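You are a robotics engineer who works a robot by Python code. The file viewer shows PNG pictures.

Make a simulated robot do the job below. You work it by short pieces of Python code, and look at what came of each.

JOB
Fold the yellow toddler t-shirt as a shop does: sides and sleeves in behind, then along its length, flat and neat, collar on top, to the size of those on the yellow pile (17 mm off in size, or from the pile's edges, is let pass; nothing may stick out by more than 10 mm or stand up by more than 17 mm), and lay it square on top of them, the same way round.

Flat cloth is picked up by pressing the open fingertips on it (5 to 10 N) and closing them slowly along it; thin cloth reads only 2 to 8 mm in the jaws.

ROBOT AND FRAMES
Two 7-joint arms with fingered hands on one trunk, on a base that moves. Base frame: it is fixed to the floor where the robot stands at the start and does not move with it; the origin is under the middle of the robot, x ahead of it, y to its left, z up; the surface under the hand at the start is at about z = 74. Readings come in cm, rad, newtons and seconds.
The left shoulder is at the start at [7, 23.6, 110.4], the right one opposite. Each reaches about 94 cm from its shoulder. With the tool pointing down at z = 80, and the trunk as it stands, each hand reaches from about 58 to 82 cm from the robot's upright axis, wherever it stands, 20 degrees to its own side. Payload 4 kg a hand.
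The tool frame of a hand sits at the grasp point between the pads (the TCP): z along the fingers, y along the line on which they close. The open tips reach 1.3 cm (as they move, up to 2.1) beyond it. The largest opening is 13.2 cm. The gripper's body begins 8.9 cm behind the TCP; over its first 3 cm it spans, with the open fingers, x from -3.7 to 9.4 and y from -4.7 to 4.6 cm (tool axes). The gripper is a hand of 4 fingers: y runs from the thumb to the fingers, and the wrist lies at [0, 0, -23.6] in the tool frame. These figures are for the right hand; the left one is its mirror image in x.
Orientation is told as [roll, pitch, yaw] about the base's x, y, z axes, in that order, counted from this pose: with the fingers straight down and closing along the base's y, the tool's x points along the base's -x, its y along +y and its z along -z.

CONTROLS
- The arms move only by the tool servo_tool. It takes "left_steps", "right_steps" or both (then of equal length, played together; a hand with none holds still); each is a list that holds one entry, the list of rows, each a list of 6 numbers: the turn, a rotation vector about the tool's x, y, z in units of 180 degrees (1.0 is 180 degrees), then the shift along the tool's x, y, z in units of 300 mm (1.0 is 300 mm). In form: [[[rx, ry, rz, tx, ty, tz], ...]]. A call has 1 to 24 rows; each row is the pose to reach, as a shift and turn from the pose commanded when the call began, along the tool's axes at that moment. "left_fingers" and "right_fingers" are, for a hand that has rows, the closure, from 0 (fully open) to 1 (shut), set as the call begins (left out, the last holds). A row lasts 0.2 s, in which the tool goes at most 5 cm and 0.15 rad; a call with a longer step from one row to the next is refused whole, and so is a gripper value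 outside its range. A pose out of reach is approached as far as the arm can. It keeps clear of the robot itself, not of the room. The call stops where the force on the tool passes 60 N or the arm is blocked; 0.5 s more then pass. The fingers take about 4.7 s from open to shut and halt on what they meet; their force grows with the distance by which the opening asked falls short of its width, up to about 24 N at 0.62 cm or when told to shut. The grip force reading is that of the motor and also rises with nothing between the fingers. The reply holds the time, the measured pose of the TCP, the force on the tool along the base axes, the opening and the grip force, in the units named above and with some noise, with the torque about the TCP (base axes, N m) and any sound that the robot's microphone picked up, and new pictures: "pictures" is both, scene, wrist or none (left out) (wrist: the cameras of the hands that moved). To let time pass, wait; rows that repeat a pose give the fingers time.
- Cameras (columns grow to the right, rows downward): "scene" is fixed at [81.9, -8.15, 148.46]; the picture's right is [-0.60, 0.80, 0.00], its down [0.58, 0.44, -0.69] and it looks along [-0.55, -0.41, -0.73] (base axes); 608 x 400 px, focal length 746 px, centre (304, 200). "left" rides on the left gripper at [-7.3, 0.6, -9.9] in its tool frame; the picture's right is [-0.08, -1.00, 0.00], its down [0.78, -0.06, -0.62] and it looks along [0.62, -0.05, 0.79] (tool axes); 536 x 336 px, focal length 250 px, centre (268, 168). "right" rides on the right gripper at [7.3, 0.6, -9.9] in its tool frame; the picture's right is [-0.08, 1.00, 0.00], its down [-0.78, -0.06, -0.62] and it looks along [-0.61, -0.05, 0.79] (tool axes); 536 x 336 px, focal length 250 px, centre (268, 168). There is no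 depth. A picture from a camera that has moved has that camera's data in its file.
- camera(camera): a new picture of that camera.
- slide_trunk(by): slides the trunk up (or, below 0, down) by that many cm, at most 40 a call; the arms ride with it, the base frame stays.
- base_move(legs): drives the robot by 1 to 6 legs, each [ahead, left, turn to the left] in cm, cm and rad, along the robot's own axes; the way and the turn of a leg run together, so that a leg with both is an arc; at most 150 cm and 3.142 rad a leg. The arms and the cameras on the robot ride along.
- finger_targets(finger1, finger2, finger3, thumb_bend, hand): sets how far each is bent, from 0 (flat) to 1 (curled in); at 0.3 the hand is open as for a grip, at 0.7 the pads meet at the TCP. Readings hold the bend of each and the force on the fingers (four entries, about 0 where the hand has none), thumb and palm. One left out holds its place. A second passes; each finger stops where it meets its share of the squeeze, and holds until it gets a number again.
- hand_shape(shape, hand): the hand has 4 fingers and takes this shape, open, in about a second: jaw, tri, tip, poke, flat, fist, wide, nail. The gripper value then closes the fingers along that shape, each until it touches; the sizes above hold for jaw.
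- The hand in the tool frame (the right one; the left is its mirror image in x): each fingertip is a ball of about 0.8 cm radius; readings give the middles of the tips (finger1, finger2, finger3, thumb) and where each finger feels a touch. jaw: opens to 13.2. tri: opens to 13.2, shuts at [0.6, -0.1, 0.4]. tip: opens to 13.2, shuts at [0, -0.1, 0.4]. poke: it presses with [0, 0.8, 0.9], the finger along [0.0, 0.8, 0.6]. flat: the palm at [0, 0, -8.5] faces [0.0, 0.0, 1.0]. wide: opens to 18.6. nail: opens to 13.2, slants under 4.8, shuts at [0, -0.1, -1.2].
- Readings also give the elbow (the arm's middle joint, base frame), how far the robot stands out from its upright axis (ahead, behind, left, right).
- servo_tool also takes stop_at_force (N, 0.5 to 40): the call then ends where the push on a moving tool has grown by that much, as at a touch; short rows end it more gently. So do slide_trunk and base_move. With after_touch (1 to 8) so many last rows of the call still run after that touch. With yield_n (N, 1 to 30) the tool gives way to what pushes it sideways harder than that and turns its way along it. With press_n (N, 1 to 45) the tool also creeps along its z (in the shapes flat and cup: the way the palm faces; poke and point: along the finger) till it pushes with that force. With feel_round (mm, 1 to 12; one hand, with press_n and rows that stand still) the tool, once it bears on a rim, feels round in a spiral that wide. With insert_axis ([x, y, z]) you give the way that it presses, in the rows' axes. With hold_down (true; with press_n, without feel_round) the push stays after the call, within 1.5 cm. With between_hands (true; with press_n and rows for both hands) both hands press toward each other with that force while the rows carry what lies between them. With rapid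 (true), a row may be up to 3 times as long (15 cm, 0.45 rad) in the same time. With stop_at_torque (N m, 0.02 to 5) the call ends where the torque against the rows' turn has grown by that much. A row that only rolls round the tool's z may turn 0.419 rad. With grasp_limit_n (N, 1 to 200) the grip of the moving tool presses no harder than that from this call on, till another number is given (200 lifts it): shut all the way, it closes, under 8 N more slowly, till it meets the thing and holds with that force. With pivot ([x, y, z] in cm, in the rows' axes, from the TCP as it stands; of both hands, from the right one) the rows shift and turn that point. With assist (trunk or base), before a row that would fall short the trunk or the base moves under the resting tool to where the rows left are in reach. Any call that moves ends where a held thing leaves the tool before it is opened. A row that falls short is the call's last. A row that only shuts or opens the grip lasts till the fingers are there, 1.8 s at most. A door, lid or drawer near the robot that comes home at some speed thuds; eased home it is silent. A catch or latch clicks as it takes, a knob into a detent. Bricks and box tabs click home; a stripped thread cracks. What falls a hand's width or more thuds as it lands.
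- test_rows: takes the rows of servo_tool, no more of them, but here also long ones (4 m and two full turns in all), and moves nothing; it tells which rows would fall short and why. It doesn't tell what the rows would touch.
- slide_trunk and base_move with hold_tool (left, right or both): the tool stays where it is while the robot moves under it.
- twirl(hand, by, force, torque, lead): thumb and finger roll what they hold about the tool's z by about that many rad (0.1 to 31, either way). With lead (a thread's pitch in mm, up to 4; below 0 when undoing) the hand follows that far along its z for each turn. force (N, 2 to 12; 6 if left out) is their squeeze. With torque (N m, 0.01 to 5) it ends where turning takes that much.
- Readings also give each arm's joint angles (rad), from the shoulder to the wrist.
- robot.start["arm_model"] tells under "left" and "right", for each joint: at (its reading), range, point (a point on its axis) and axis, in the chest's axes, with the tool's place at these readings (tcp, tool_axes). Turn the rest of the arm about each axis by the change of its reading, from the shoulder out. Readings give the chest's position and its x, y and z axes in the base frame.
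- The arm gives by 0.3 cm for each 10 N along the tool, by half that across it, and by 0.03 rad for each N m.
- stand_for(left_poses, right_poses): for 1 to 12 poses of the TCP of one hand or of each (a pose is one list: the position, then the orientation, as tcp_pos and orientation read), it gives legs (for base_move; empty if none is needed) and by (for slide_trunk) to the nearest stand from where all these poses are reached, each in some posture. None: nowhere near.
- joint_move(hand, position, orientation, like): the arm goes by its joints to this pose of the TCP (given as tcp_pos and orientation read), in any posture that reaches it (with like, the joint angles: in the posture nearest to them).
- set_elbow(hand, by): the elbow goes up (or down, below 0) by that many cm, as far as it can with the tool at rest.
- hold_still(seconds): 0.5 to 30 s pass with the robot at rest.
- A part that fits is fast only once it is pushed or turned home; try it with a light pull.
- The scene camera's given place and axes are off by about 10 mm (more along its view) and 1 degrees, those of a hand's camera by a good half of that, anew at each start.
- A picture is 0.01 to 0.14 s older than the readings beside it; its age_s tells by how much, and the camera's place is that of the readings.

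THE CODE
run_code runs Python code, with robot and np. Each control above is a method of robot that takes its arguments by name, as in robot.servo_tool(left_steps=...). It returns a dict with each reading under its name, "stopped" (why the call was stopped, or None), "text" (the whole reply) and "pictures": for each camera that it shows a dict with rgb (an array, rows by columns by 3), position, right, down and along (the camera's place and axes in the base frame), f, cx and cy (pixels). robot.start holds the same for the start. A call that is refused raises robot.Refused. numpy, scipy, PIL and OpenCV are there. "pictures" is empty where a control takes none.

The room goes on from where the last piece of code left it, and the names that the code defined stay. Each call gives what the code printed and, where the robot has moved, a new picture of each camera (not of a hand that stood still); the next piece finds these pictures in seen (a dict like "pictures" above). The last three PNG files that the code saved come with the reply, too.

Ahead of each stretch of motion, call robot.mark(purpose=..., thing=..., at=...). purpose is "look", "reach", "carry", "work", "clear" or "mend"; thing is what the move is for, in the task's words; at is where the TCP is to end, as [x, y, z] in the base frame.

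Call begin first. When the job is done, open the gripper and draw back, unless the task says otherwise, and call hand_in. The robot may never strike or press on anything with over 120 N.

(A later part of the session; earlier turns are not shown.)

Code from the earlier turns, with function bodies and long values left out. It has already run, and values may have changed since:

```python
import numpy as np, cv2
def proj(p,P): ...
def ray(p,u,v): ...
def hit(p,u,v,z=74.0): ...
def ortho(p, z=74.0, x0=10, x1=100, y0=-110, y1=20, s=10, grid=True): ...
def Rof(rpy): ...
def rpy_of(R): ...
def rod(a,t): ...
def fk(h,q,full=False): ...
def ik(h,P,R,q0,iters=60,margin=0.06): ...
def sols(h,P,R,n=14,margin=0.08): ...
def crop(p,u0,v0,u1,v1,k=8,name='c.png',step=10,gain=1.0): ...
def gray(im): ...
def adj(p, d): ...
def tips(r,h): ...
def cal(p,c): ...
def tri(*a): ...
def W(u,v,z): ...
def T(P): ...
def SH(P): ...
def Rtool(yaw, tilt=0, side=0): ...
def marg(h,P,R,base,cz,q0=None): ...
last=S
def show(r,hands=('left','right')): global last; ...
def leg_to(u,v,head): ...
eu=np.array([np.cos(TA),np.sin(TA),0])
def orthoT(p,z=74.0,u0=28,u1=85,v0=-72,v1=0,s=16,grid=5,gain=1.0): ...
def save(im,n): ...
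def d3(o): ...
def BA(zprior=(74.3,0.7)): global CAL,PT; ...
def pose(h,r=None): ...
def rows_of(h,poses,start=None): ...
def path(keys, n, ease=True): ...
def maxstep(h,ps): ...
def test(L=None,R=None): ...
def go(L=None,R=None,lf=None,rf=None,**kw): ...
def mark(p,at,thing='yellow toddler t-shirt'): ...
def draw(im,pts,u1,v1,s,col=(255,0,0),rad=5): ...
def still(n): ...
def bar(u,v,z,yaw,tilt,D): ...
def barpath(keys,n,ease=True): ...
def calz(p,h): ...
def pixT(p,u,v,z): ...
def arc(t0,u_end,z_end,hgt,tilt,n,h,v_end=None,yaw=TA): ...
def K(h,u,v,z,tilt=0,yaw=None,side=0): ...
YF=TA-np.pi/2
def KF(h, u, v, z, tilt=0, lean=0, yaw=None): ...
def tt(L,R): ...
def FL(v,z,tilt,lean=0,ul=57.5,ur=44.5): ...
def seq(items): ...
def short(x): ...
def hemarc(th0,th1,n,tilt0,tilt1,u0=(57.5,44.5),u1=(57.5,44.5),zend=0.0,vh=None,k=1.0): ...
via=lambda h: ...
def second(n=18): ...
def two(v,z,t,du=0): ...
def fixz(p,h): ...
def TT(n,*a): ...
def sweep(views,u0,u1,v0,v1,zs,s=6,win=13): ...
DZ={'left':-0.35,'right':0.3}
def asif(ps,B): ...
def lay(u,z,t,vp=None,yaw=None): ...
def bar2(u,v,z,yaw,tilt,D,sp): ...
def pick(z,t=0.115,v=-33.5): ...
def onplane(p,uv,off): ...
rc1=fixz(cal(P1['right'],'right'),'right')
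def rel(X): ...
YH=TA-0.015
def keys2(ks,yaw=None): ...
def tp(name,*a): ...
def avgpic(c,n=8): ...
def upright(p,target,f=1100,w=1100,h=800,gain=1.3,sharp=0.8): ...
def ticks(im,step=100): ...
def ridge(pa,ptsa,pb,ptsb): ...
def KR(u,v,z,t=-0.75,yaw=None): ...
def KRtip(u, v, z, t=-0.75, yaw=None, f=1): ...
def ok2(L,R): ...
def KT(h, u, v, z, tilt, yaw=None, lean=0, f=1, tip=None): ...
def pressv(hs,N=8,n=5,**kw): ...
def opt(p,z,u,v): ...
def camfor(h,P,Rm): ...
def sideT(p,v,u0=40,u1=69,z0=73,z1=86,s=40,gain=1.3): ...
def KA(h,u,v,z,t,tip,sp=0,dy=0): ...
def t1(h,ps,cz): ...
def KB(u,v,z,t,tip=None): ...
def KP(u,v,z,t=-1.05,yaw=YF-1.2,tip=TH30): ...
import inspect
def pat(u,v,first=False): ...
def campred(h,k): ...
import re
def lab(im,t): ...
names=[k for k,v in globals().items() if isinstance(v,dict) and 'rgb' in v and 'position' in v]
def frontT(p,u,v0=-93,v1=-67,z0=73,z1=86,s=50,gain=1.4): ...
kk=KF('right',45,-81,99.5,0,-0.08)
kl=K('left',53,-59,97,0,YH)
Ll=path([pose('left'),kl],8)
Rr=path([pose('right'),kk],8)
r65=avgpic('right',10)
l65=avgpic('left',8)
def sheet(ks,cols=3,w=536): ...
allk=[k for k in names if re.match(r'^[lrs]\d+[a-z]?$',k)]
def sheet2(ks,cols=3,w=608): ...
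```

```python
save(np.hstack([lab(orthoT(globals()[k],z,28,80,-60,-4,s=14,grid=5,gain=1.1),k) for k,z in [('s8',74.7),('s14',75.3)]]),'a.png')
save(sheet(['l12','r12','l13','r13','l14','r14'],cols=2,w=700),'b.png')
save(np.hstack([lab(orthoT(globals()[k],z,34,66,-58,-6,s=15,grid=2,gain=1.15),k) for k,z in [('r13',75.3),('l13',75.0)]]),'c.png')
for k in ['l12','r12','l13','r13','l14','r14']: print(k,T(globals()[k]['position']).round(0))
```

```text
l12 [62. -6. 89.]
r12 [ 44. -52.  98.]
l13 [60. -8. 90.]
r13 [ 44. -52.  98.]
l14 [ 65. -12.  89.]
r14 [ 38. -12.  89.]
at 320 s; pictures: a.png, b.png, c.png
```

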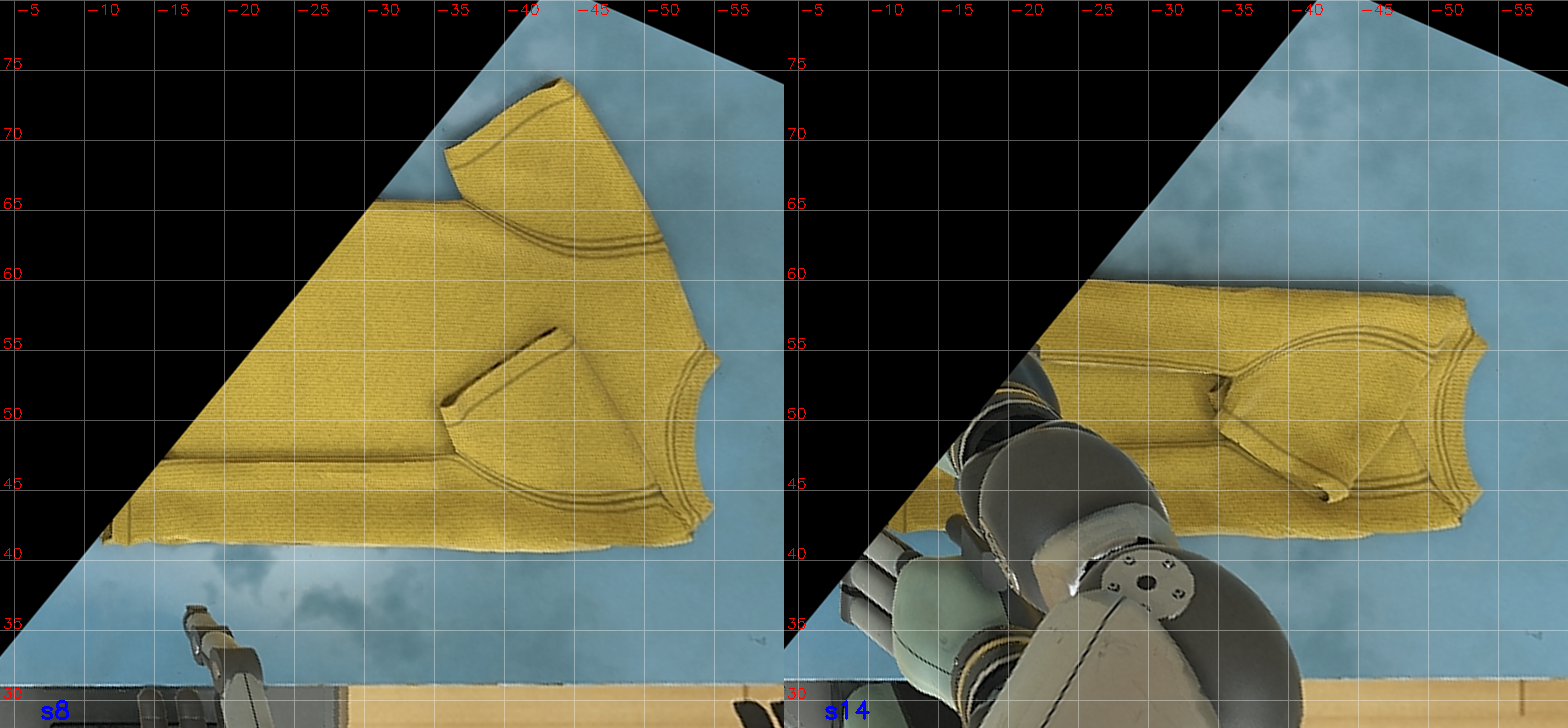

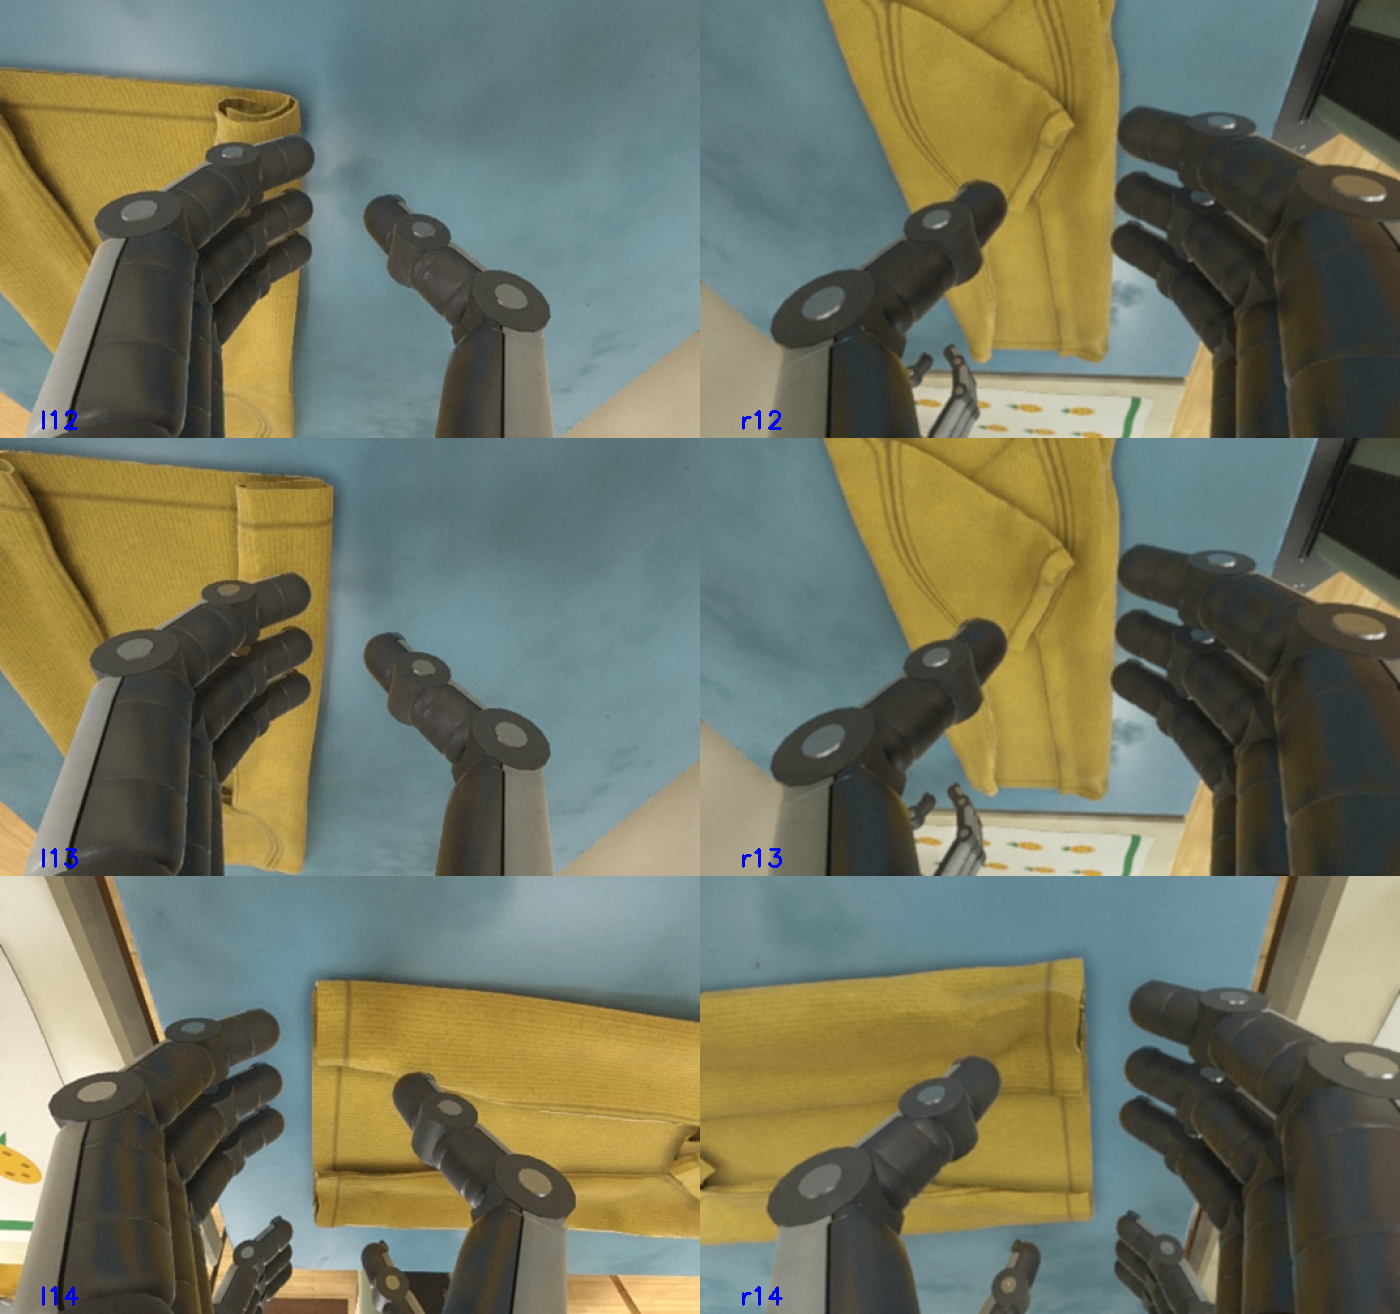

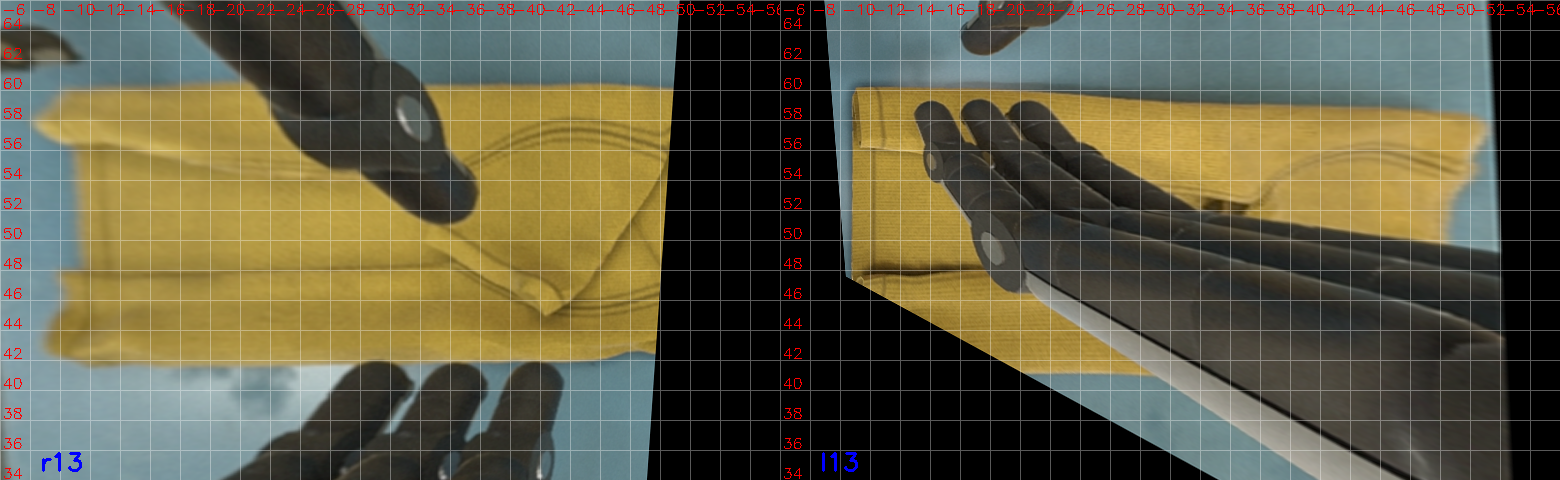

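```python
print(last['left_fingertips'])
FL62=[0,3.33,0.48]
for t in (0.5,0.7,0.85):
    ka=KT('left',48.5,-67.6,82.6,t,tip=FL62); kb=KT('left',48.5,-74,81.9,t,tip=FL62)
    km=KF('left',51,-62,90,t*0.6,0,YF+0.6)
    Ll=path([pose('left'),km,ka],17)
    print(t,T(ka[0]).round(1),T(kb[0]).round(1),ok2(Ll+path([ka,kb],5),None))
    c=campred('left',kb); print(T(c['position']).round(1),proj(c,np.array([W(44,-70,81),W(55,-70.5,81)]))[0].round().tolist())
```

```text
[[-2.28, 7.44, 0.5], [0.0, 7.39, 0.47], [2.34, 7.36, 0.49], [-0.04, -7.57, 0.37]]
ok [1.66 0.11] [0 0]
0.5 [ 48.5 -70.3  84.3] [ 48.5 -76.7  83.6] True
[ 55.8 -71.4  92. ] [[136.0, 226.0], [62.0, -14.0]]
ok [1.54 0.12] [0 0]
0.7 [ 48.5 -69.8  84.8] [ 48.5 -76.2  84.1] True
[ 55.8 -69.4  91.2] [[137.0, 237.0], [59.0, -12.0]]
ok [1.53 0.12] [0 0]
0.85 [ 48.5 -69.4  85.1] [ 48.5 -75.8  84.4] True
[ 55.8 -68.   90.5] [[140.0, 245.0], [60.0, -10.0]]
at 320 s; pictures: scene
```

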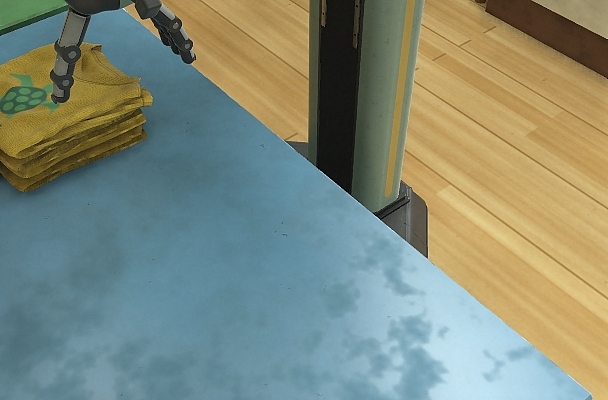

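```python
TL=0.7
ka=KT('left',48.5,-67.8,82.3,TL,tip=FL62)
km=KF('left',51,-62,90,TL*0.6,0,YF+0.6)
Ll=path([pose('left'),km,ka],17)
assert ok2(Ll,None)
mark('mend',ka[0],thing='left side fold of the yellow t-shirt, crept too wide')
r=go(L=Ll,lf=0.62)
print([(T(t)-[0,0,DZ['left']]).round(2) for t in tips(r,'left')])
l66=avgpic('left',6); r66=avgpic('right',6); s66=avgpic('scene',6)
save(upright(l66,W(47,-71,81.5),f=600,w=1000,h=800)['rgb'],'a.png')
save(orthoT(r66,82.0,41,60,-84,-62,s=44,grid=1,gain=1.25),'b.png')
```

```text
ok [1.6  0.12] [0 0]
t 323.4 stopped None base [-11.21, -79.19, -0.23] chest z 128.7
  left T [ 48.46 -70.06  84.47] rpy [-0.698, 0.002, -0.216] F [0.1, 0.1, 0.0] w 4.91 gf 0.0 ff [0.0, 0.0, 0.1, 0.0, 0.0, 0.0]
     q [1.48, 0.944, -2.154, 1.995, -0.408, 0.106, -2.215] elbow [ 36. -30. 125.]
[array([ 50.74, -67.87,  82.27]), array([ 48.42, -67.87,  82.34]), array([ 46.17, -68.  ,  82.34]), array([ 48.48, -72.81,  86.79])]
at 323 s; pictures: scene, left, a.png, b.png
```

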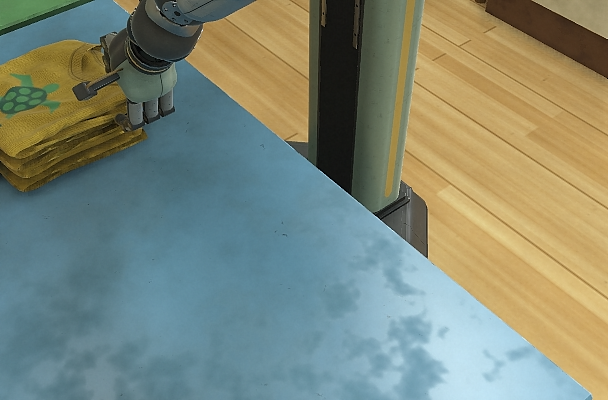

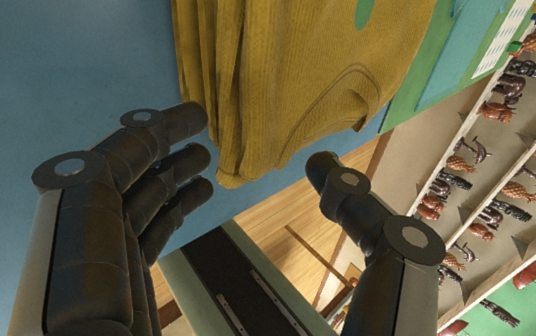

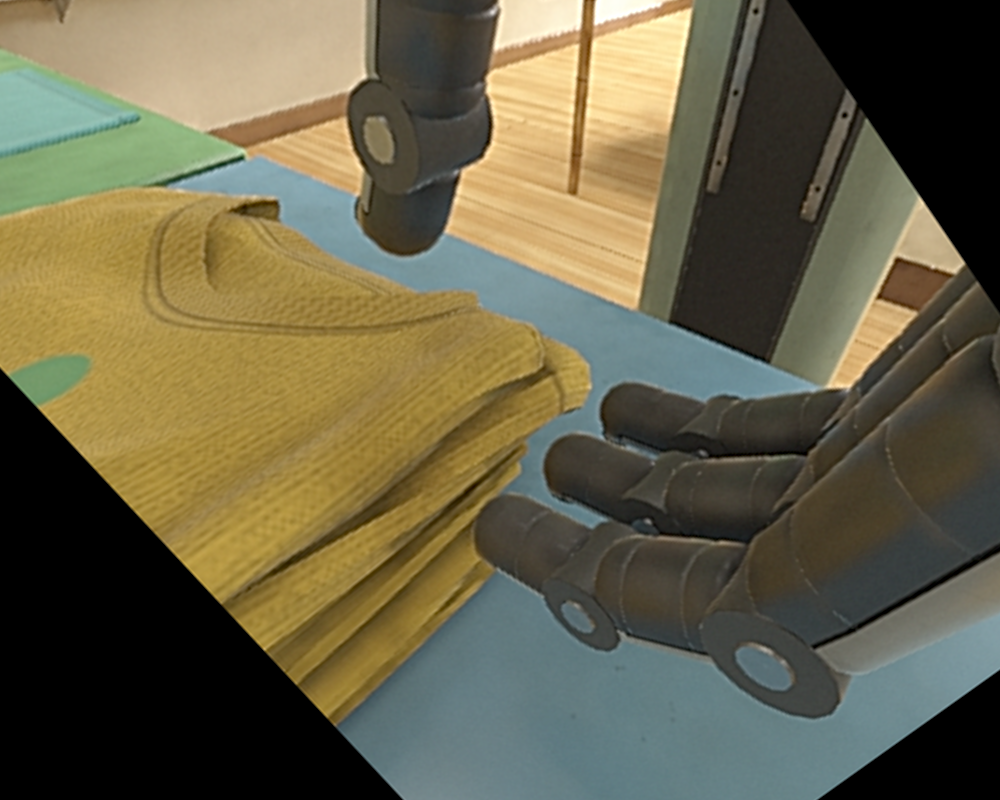

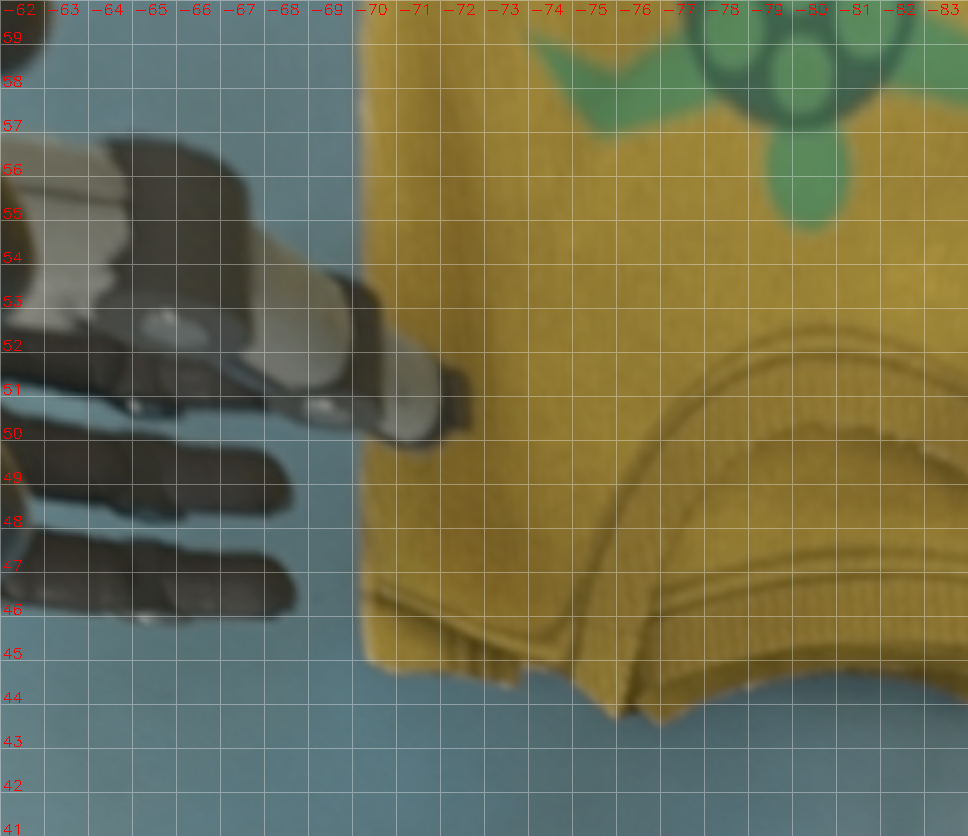

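```python
def onU(p,px,u):
    d=ray(p,*px) if 'u,v' in inspect.getsource(ray).split('\n')[0].replace(' ','') else ray(p,px)
    d=np.asarray(d); o=p['position']; t=(u-o@eu)/(d@eu); return T(o+t*d)
crop(l66,20,80,240,240,k=5,name='a.png')
for nm,px,u in [('tip',(191,118),50.74),('dip',(142,118),51.7),('pip',(70,167),51.85)]:
    print(nm,onU(l66,px,u).round(2))
```

```text
tip [ 50.74 -67.56  82.63]
dip [ 51.7  -65.36  83.48]
pip [ 51.85 -62.92  85.49]
at 323 s; pictures: a.png
```

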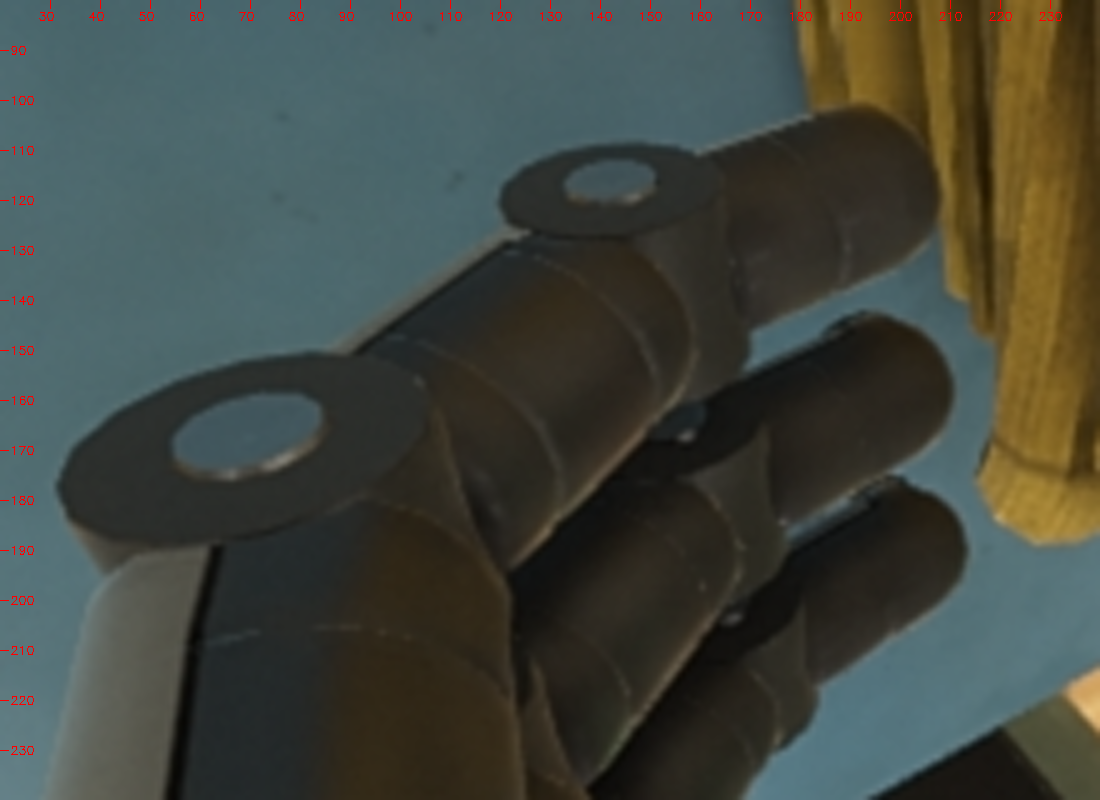

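```python
def KL(u,v,z,t=None): return KT('left',u,v,z,TL if t is None else t,tip=FL62)
def tipsL(r,h='left'): print([(T(t)-[0,0,DZ[h]]).round(2) for t in tips(r,h)])
Ll=path([pose('left'),KL(48.5,-69.9,82.15),KL(48.5,-71.5,81.9)],7)
assert ok2(Ll,None)
mark('mend',Ll[-1][0],thing='left side fold of the yellow t-shirt, tuck the flap in')
r=go(L=Ll,stop_at_force=5); tipsL(r)
l67=avgpic('left',5); r67=avgpic('right',5); s67=avgpic('scene',5)
save(upright(l67,W(47,-72,81.5),f=700,w=1000,h=800)['rgb'],'a.png')
save(orthoT(r67,82.0,41,60,-84,-62,s=44,grid=1,gain=1.25),'b.png')
crop(s67,60,30,200,170,k=7,name='c.png')
```

```text
ok [0.63 0.  ] [0 0]
t 325.3 stopped None base [-11.21, -79.19, -0.23] chest z 128.67
  left T [ 48.51 -73.7   84.05] rpy [-0.696, 0.002, -0.215] F [0.0, 0.6, 0.5] w 4.95 gf 0.0 ff [0.0, 0.0, 0.0, 0.1, 0.1, 0.0]
     q [1.461, 0.846, -2.145, 1.984, -0.379, 0.049, -2.149] elbow [ 38. -32. 124.]
[array([ 50.78, -71.5 ,  81.85]), array([ 48.47, -71.49,  81.92]), array([ 46.28, -71.52,  81.91]), array([ 48.53, -76.45,  86.36])]
at 325 s; pictures: scene, left, a.png, b.png, c.png
```

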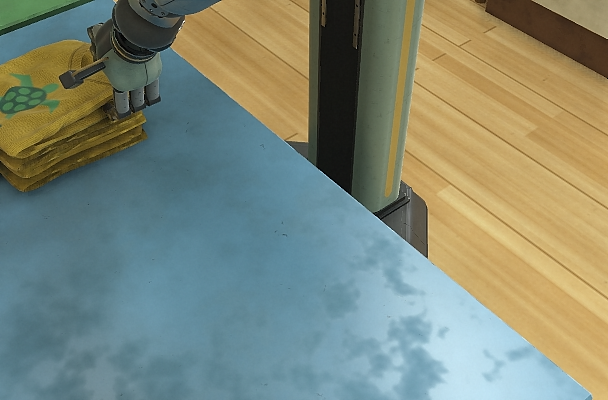

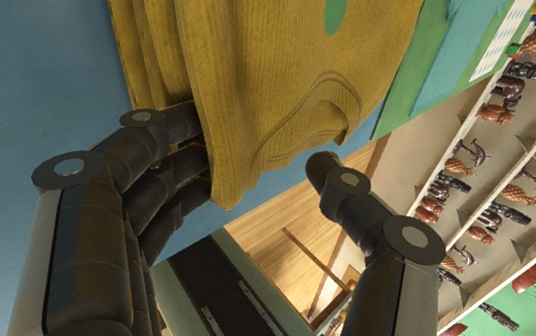

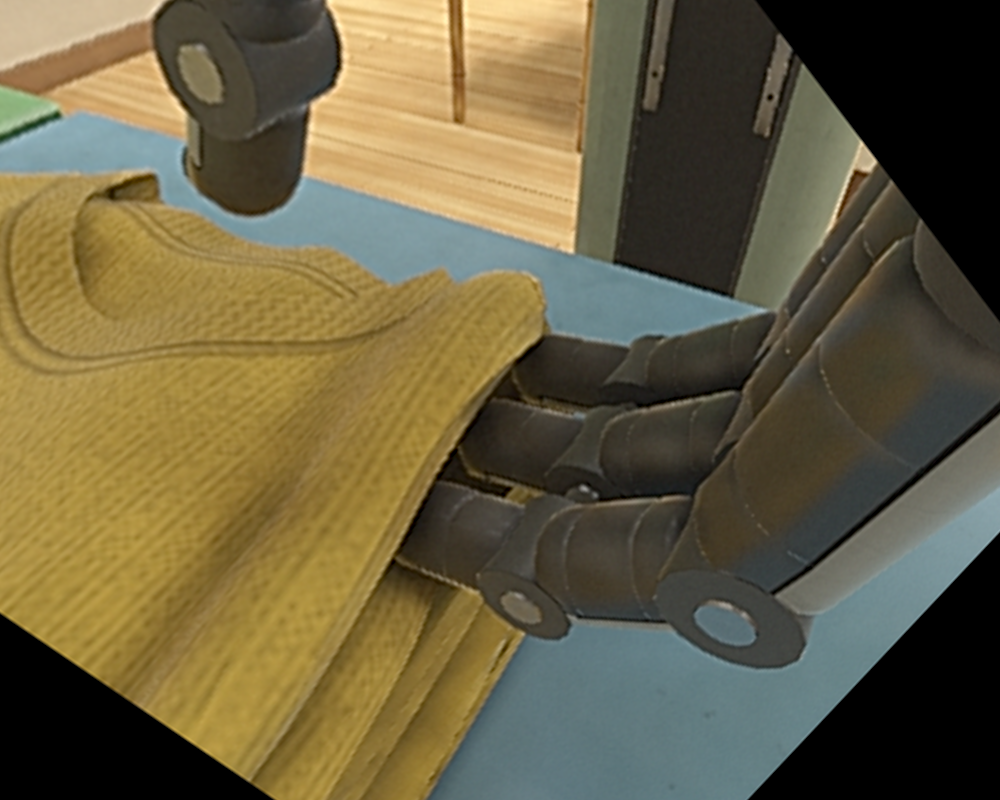

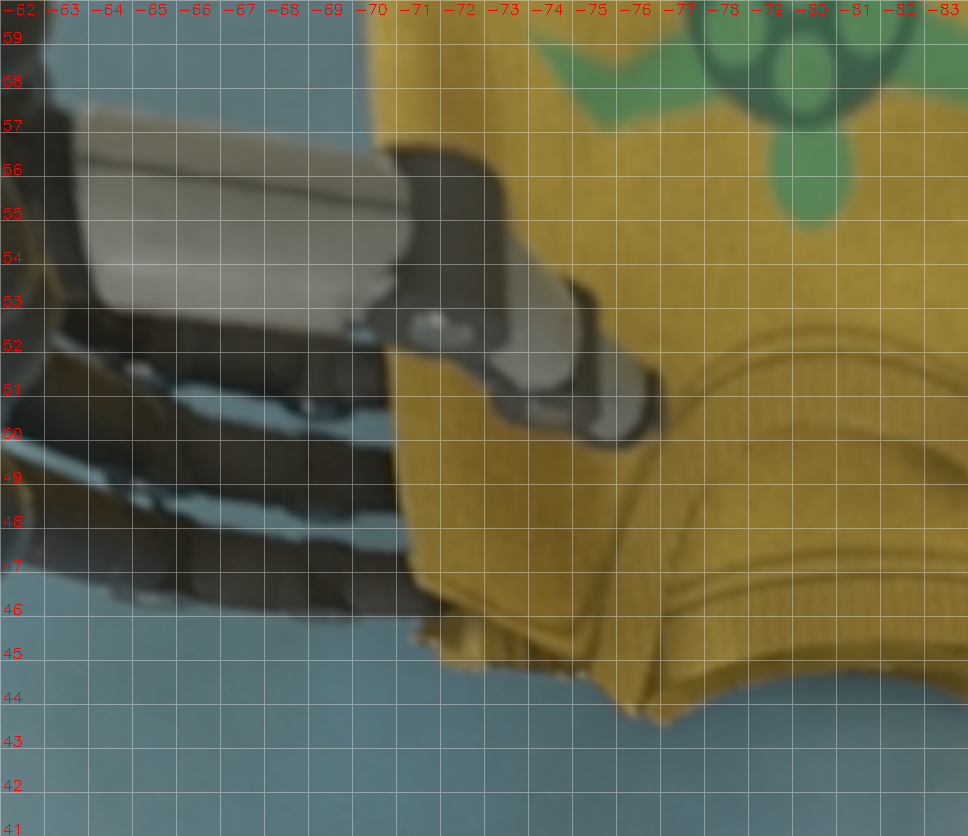

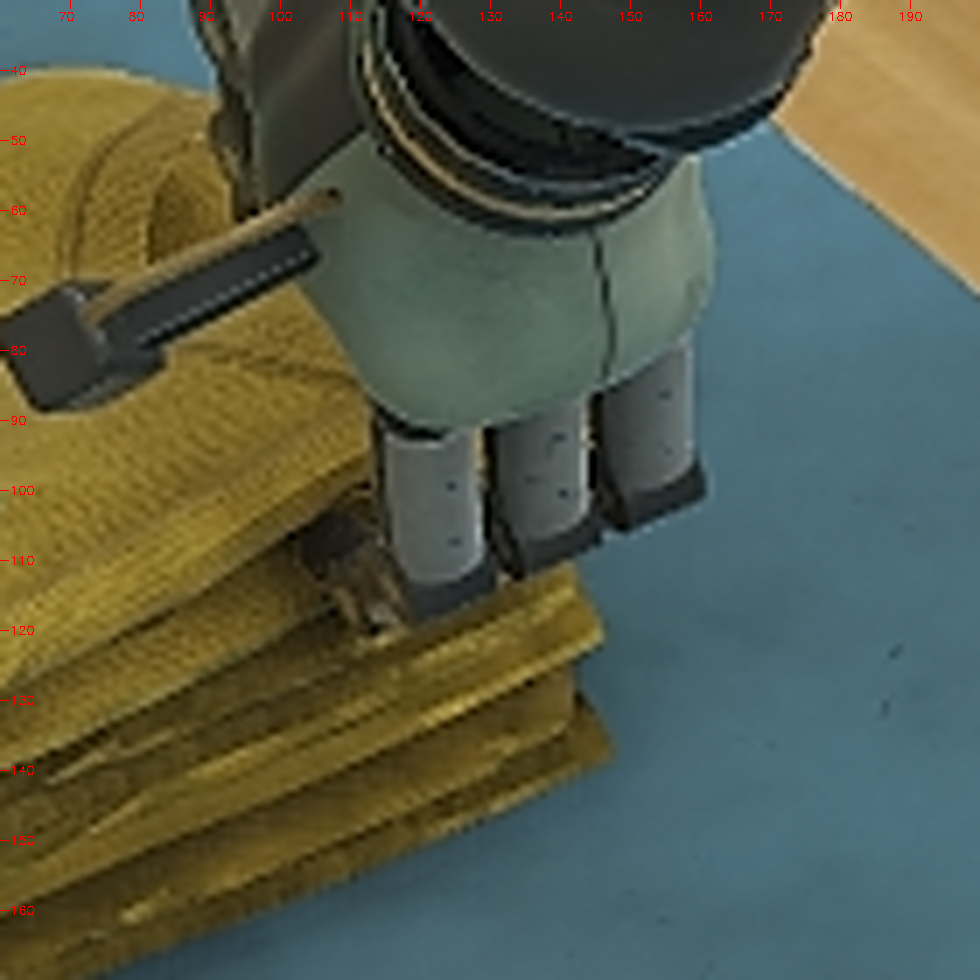

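```python
Ll=path([pose('left'),KL(48.6,-73.0,81.87)],4)
r=go(L=Ll,stop_at_force=6); tipsL(r)
r68a=avgpic('right',3)
r=pressv(['left'],8,7)
l68=avgpic('left',5); r68=avgpic('right',5); s68=avgpic('scene',5)
save(upright(l68,W(47,-72,81.5),f=700,w=1000,h=800)['rgb'],'a.png')
save(orthoT(r68,82.0,41,68,-92,-64,s=34,grid=1,gain=1.25),'b.png')
crop(s68,20,30,180,190,k=6,name='c.png')
```

```text
t 326.5 stopped None base [-11.21, -79.19, -0.23] chest z 128.67
  left T [ 48.56 -75.21  84.1 ] rpy [-0.696, 0.0, -0.215] F [0.2, 0.4, 0.5] w 4.95 gf 0.1 ff [0.0, 0.0, 0.1, 0.0, 0.0, 0.1]
     q [1.452, 0.81, -2.131, 1.981, -0.38, 0.026, -2.122] elbow [ 39. -33. 124.]
[array([ 50.84, -73.01,  81.91]), array([ 48.52, -73.01,  81.97]), array([ 46.33, -73.03,  81.95]), array([ 48.58, -77.96,  86.41])]
t 328.6 stopped None base [-11.21, -79.19, -0.23] chest z 128.69
  left T [ 48.58 -75.17  83.62] rpy [-0.705, 0.0, -0.215] F [-0.4, 2.8, 8.9] w 4.91 gf 0.1 ff [0.0, 0.1, 0.1, 0.0, 0.0, 0.1]
     q [1.436, 0.81, -2.131, 1.965, -0.367, 0.035, -2.14] elbow [ 39. -33. 124.]
   tips left [array([ 50.9, -73. ,  81.5]), array([ 48.6, -73.1,  81.5]), array([ 46.3, -73. ,  81.6]), array([ 48.6, -77.9,  86. ])]
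at 329 s; pictures: scene, left, a.png, b.png, c.png
```

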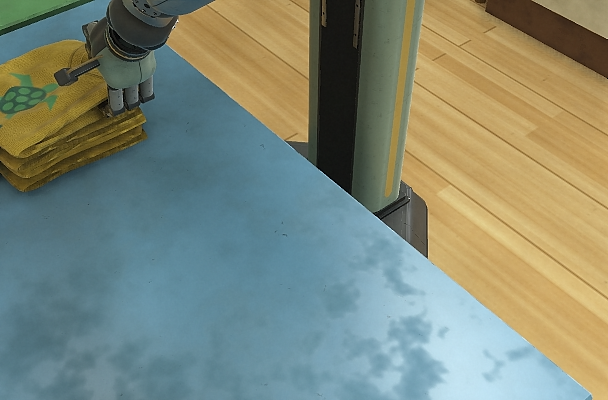

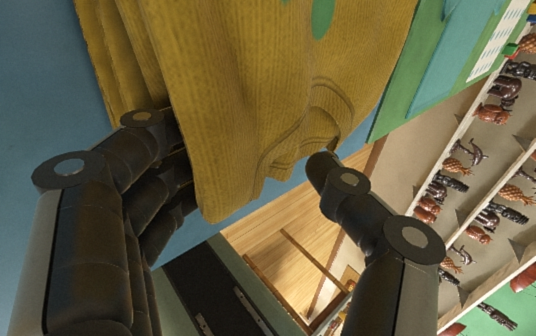

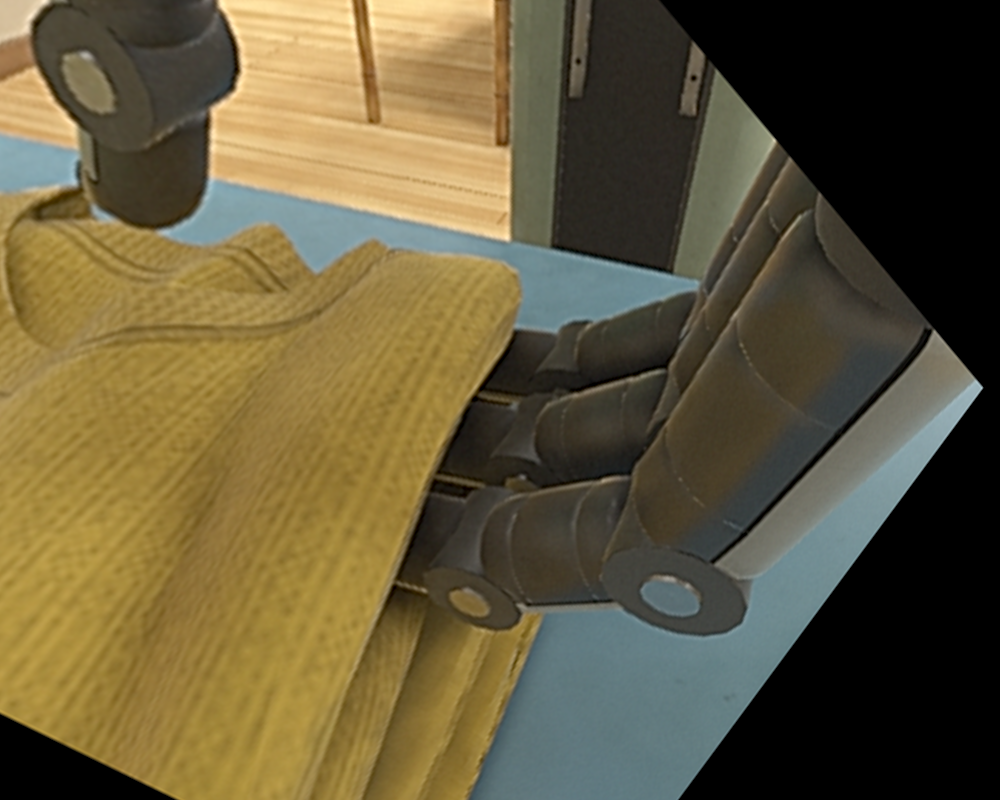

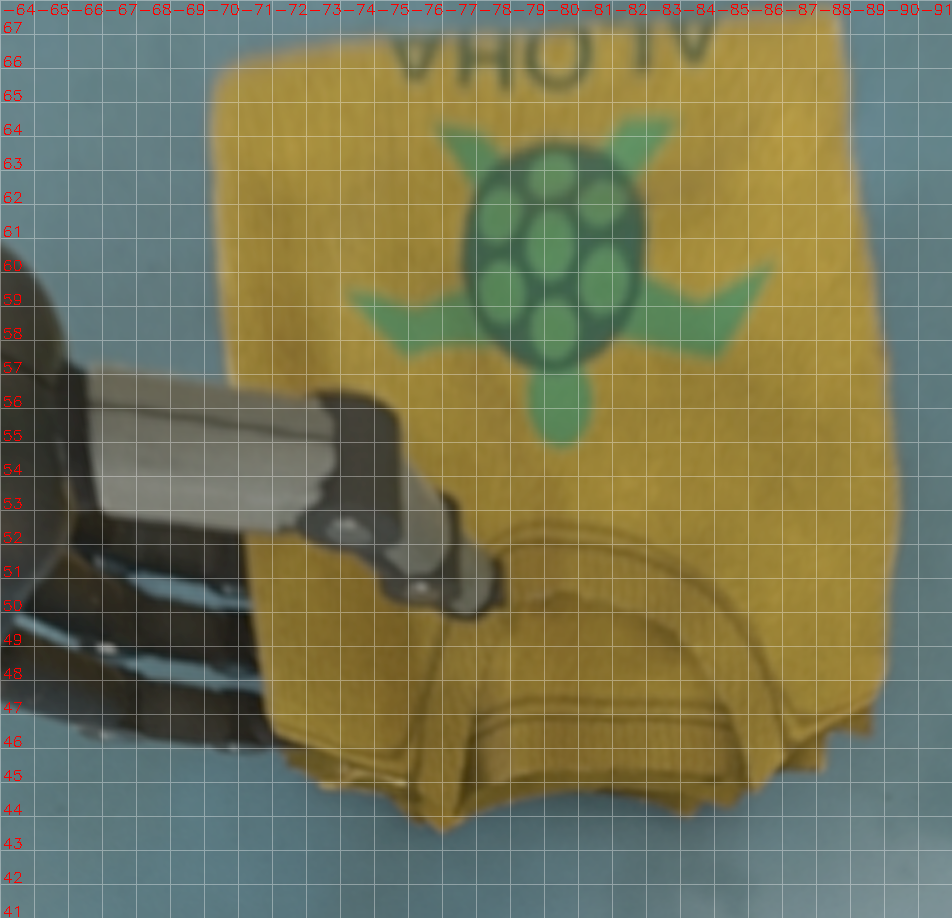

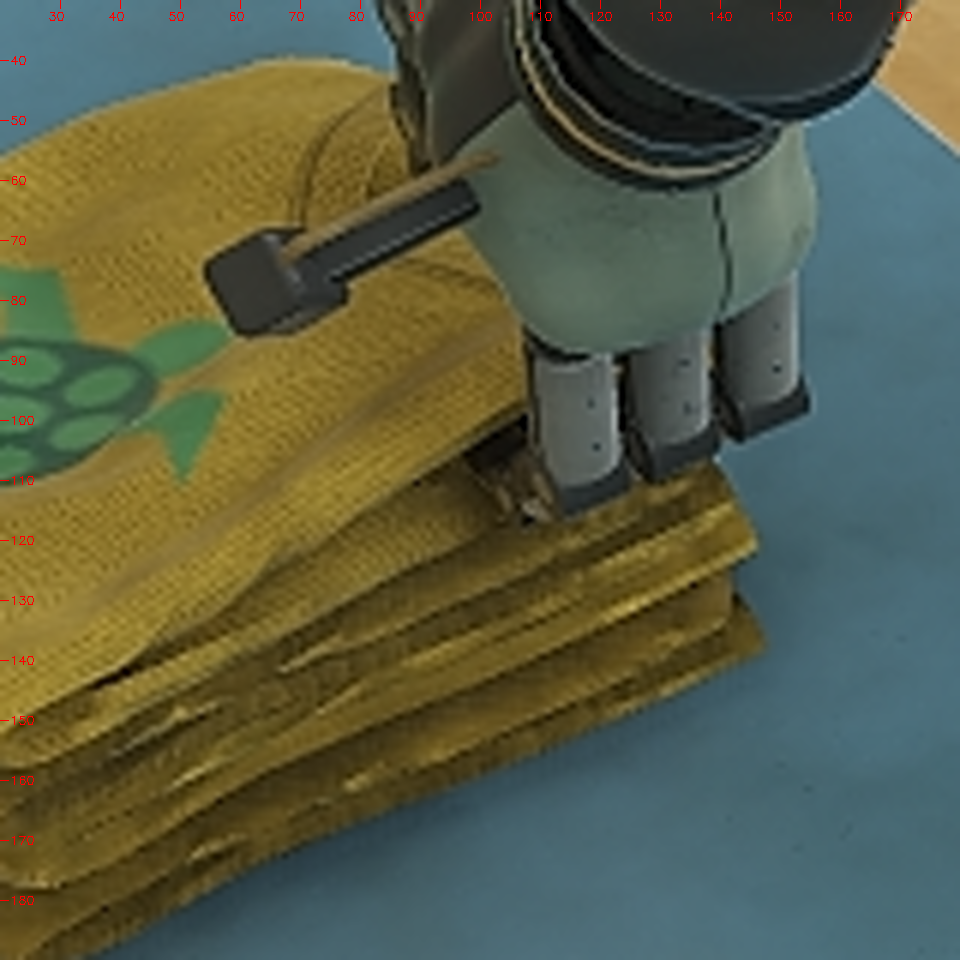

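```python
Ll=path([pose('left'),KL(48.6,-73.0,82.5),KL(45.6,-73.0,82.55)],7)
r=go(L=Ll,stop_at_force=6); tipsL(r)
l69=avgpic('left',5); r69=avgpic('right',5); s69=avgpic('scene',5)
save(upright(l69,W(47,-72,81.5),f=700,w=1000,h=800)['rgb'],'a.png')
save(orthoT(r69,82.0,41,68,-92,-64,s=34,grid=1,gain=1.25),'b.png')
crop(s69,20,30,180,190,k=6,name='c.png')
```

```text
t 331.7 stopped None base [-11.21, -79.19, -0.23] chest z 128.7
  left T [ 45.65 -75.36  84.34] rpy [-0.7, -0.004, -0.215] F [0.2, 0.4, 0.3] w 5.03 gf 0.1 ff [0.0, 0.0, 0.0, 0.0, 0.1, 0.0]
     q [1.433, 0.848, -2.135, 2.07, -0.374, -0.047, -2.136] elbow [ 38. -32. 124.]
[array([ 47.95, -72.98,  82.21]), array([ 45.72, -73.15,  82.2 ]), array([ 43.42, -73.26,  82.11]), array([ 45.66, -78.1 ,  86.66])]
at 332 s; pictures: scene, left, a.png, b.png, c.png
```

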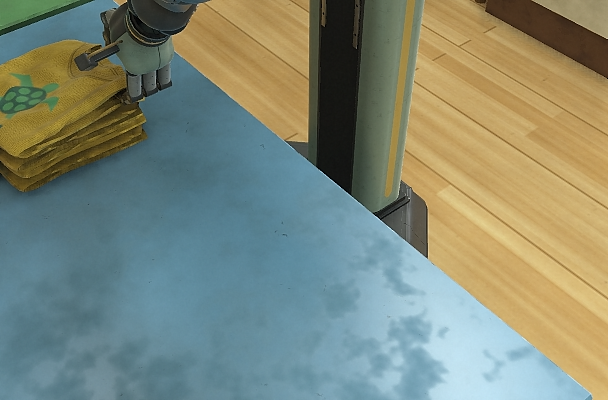

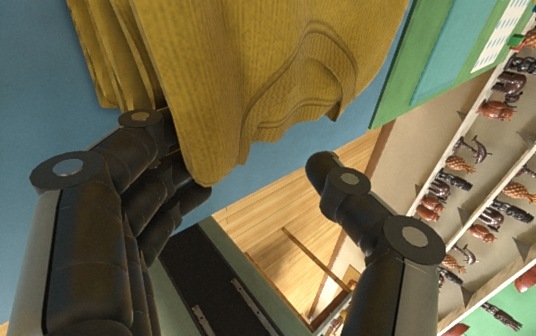

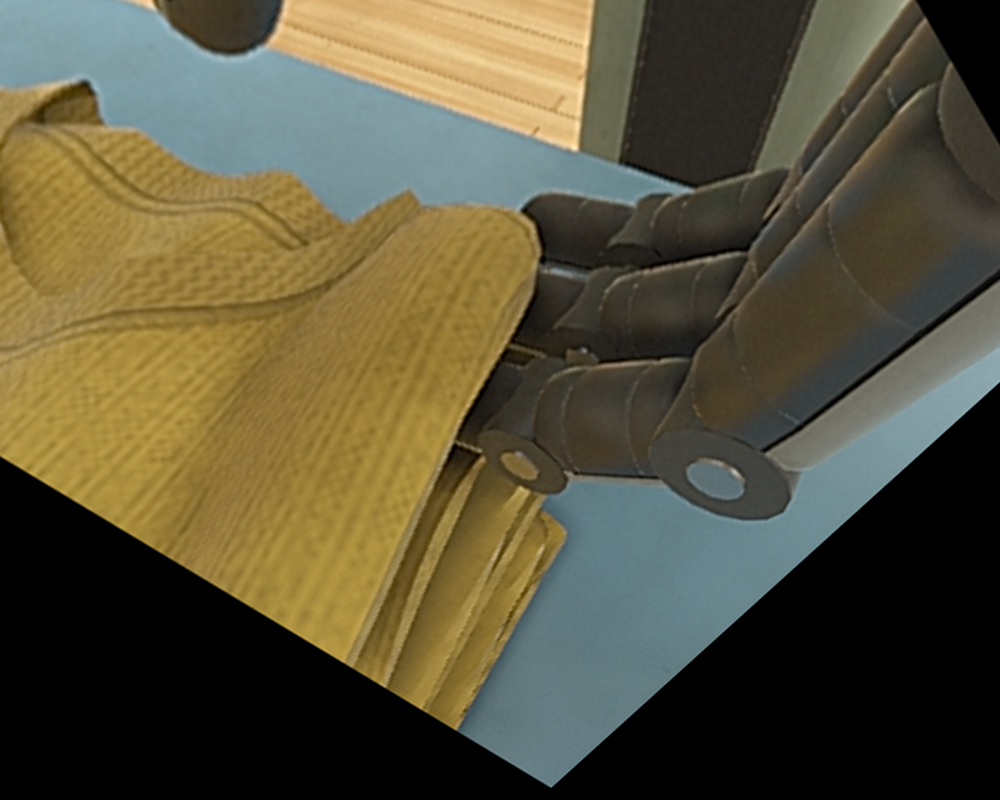

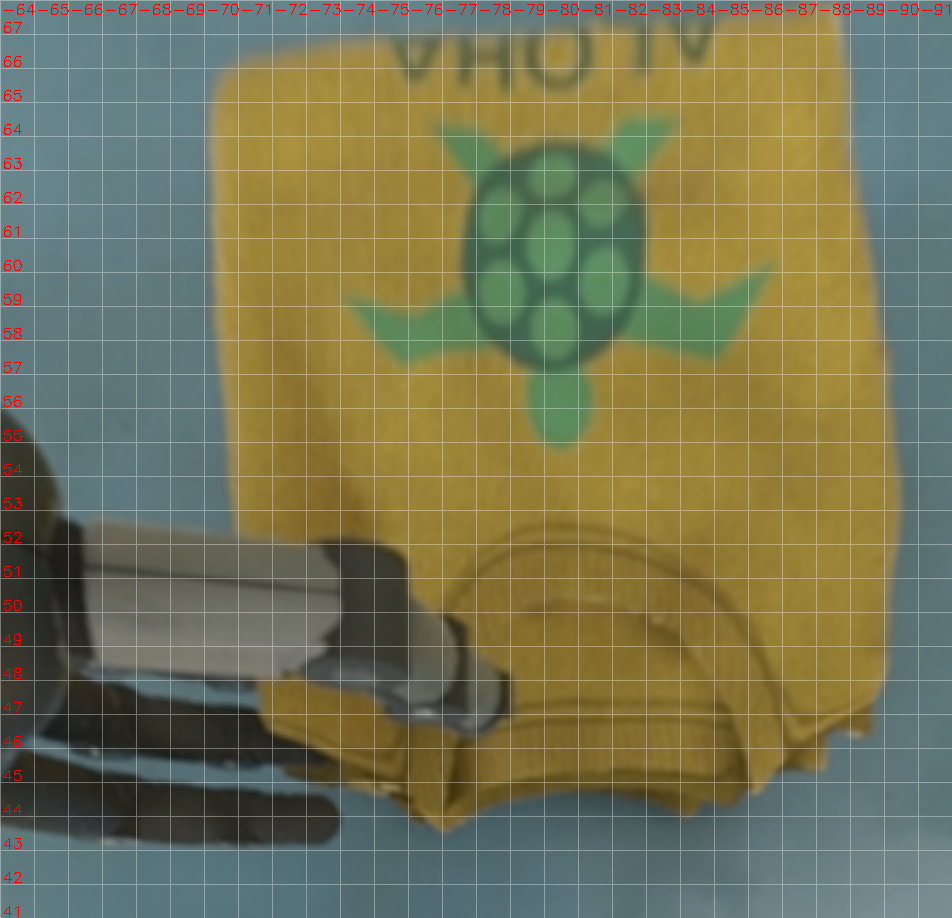

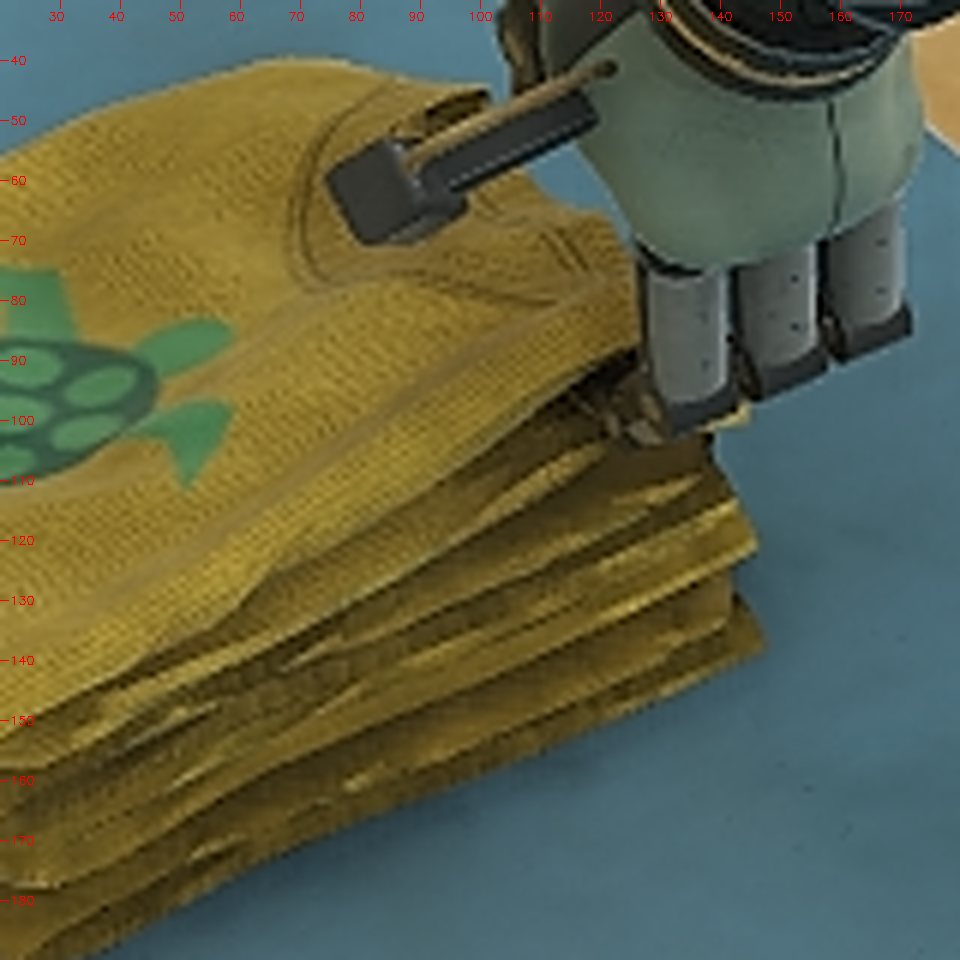

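```python
Ll=path([pose('left'),KL(42.5,-73.1,82.5),KL(39.8,-72.6,82.7),KL(40.5,-67,84.5),KL(44,-63.5,86)],14)
assert ok2(Ll,None)
mark('clear',Ll[-1][0])
r=go(L=Ll,stop_at_force=None) if False else go(L=Ll); tipsL(r)
l70=avgpic('left',6); r70=avgpic('right',8); s70=avgpic('scene',6)
save(upright(l70,W(47,-74,81.5),f=800,w=1000,h=800)['rgb'],'a.png')
save(orthoT(r70,82.3,41,68,-92,-64,s=34,grid=1,gain=1.25),'b.png')
crop(s70,0,30,180,200,k=6,name='c.png')
```

```text
ok [1.7 0. ] [0 0]
t 335.0 stopped None base [-11.21, -79.19, -0.23] chest z 128.72
  left T [ 43.95 -65.75  88.25] rpy [-0.695, 0.003, -0.214] F [-0.1, 0.2, 0.2] w 4.99 gf 0.1 ff [0.0, 0.0, 0.0, 0.1, 0.0, 0.1]
     q [1.506, 1.183, -2.091, 2.182, -0.55, 0.103, -2.276] elbow [ 29. -25. 126.]
[array([ 46.23, -63.36,  86.12]), array([ 44.  , -63.53,  86.12]), array([ 41.7 , -63.64,  86.04]), array([ 43.98, -68.5 ,  90.56])]
at 335 s; pictures: scene, left, a.png, b.png, c.png
```

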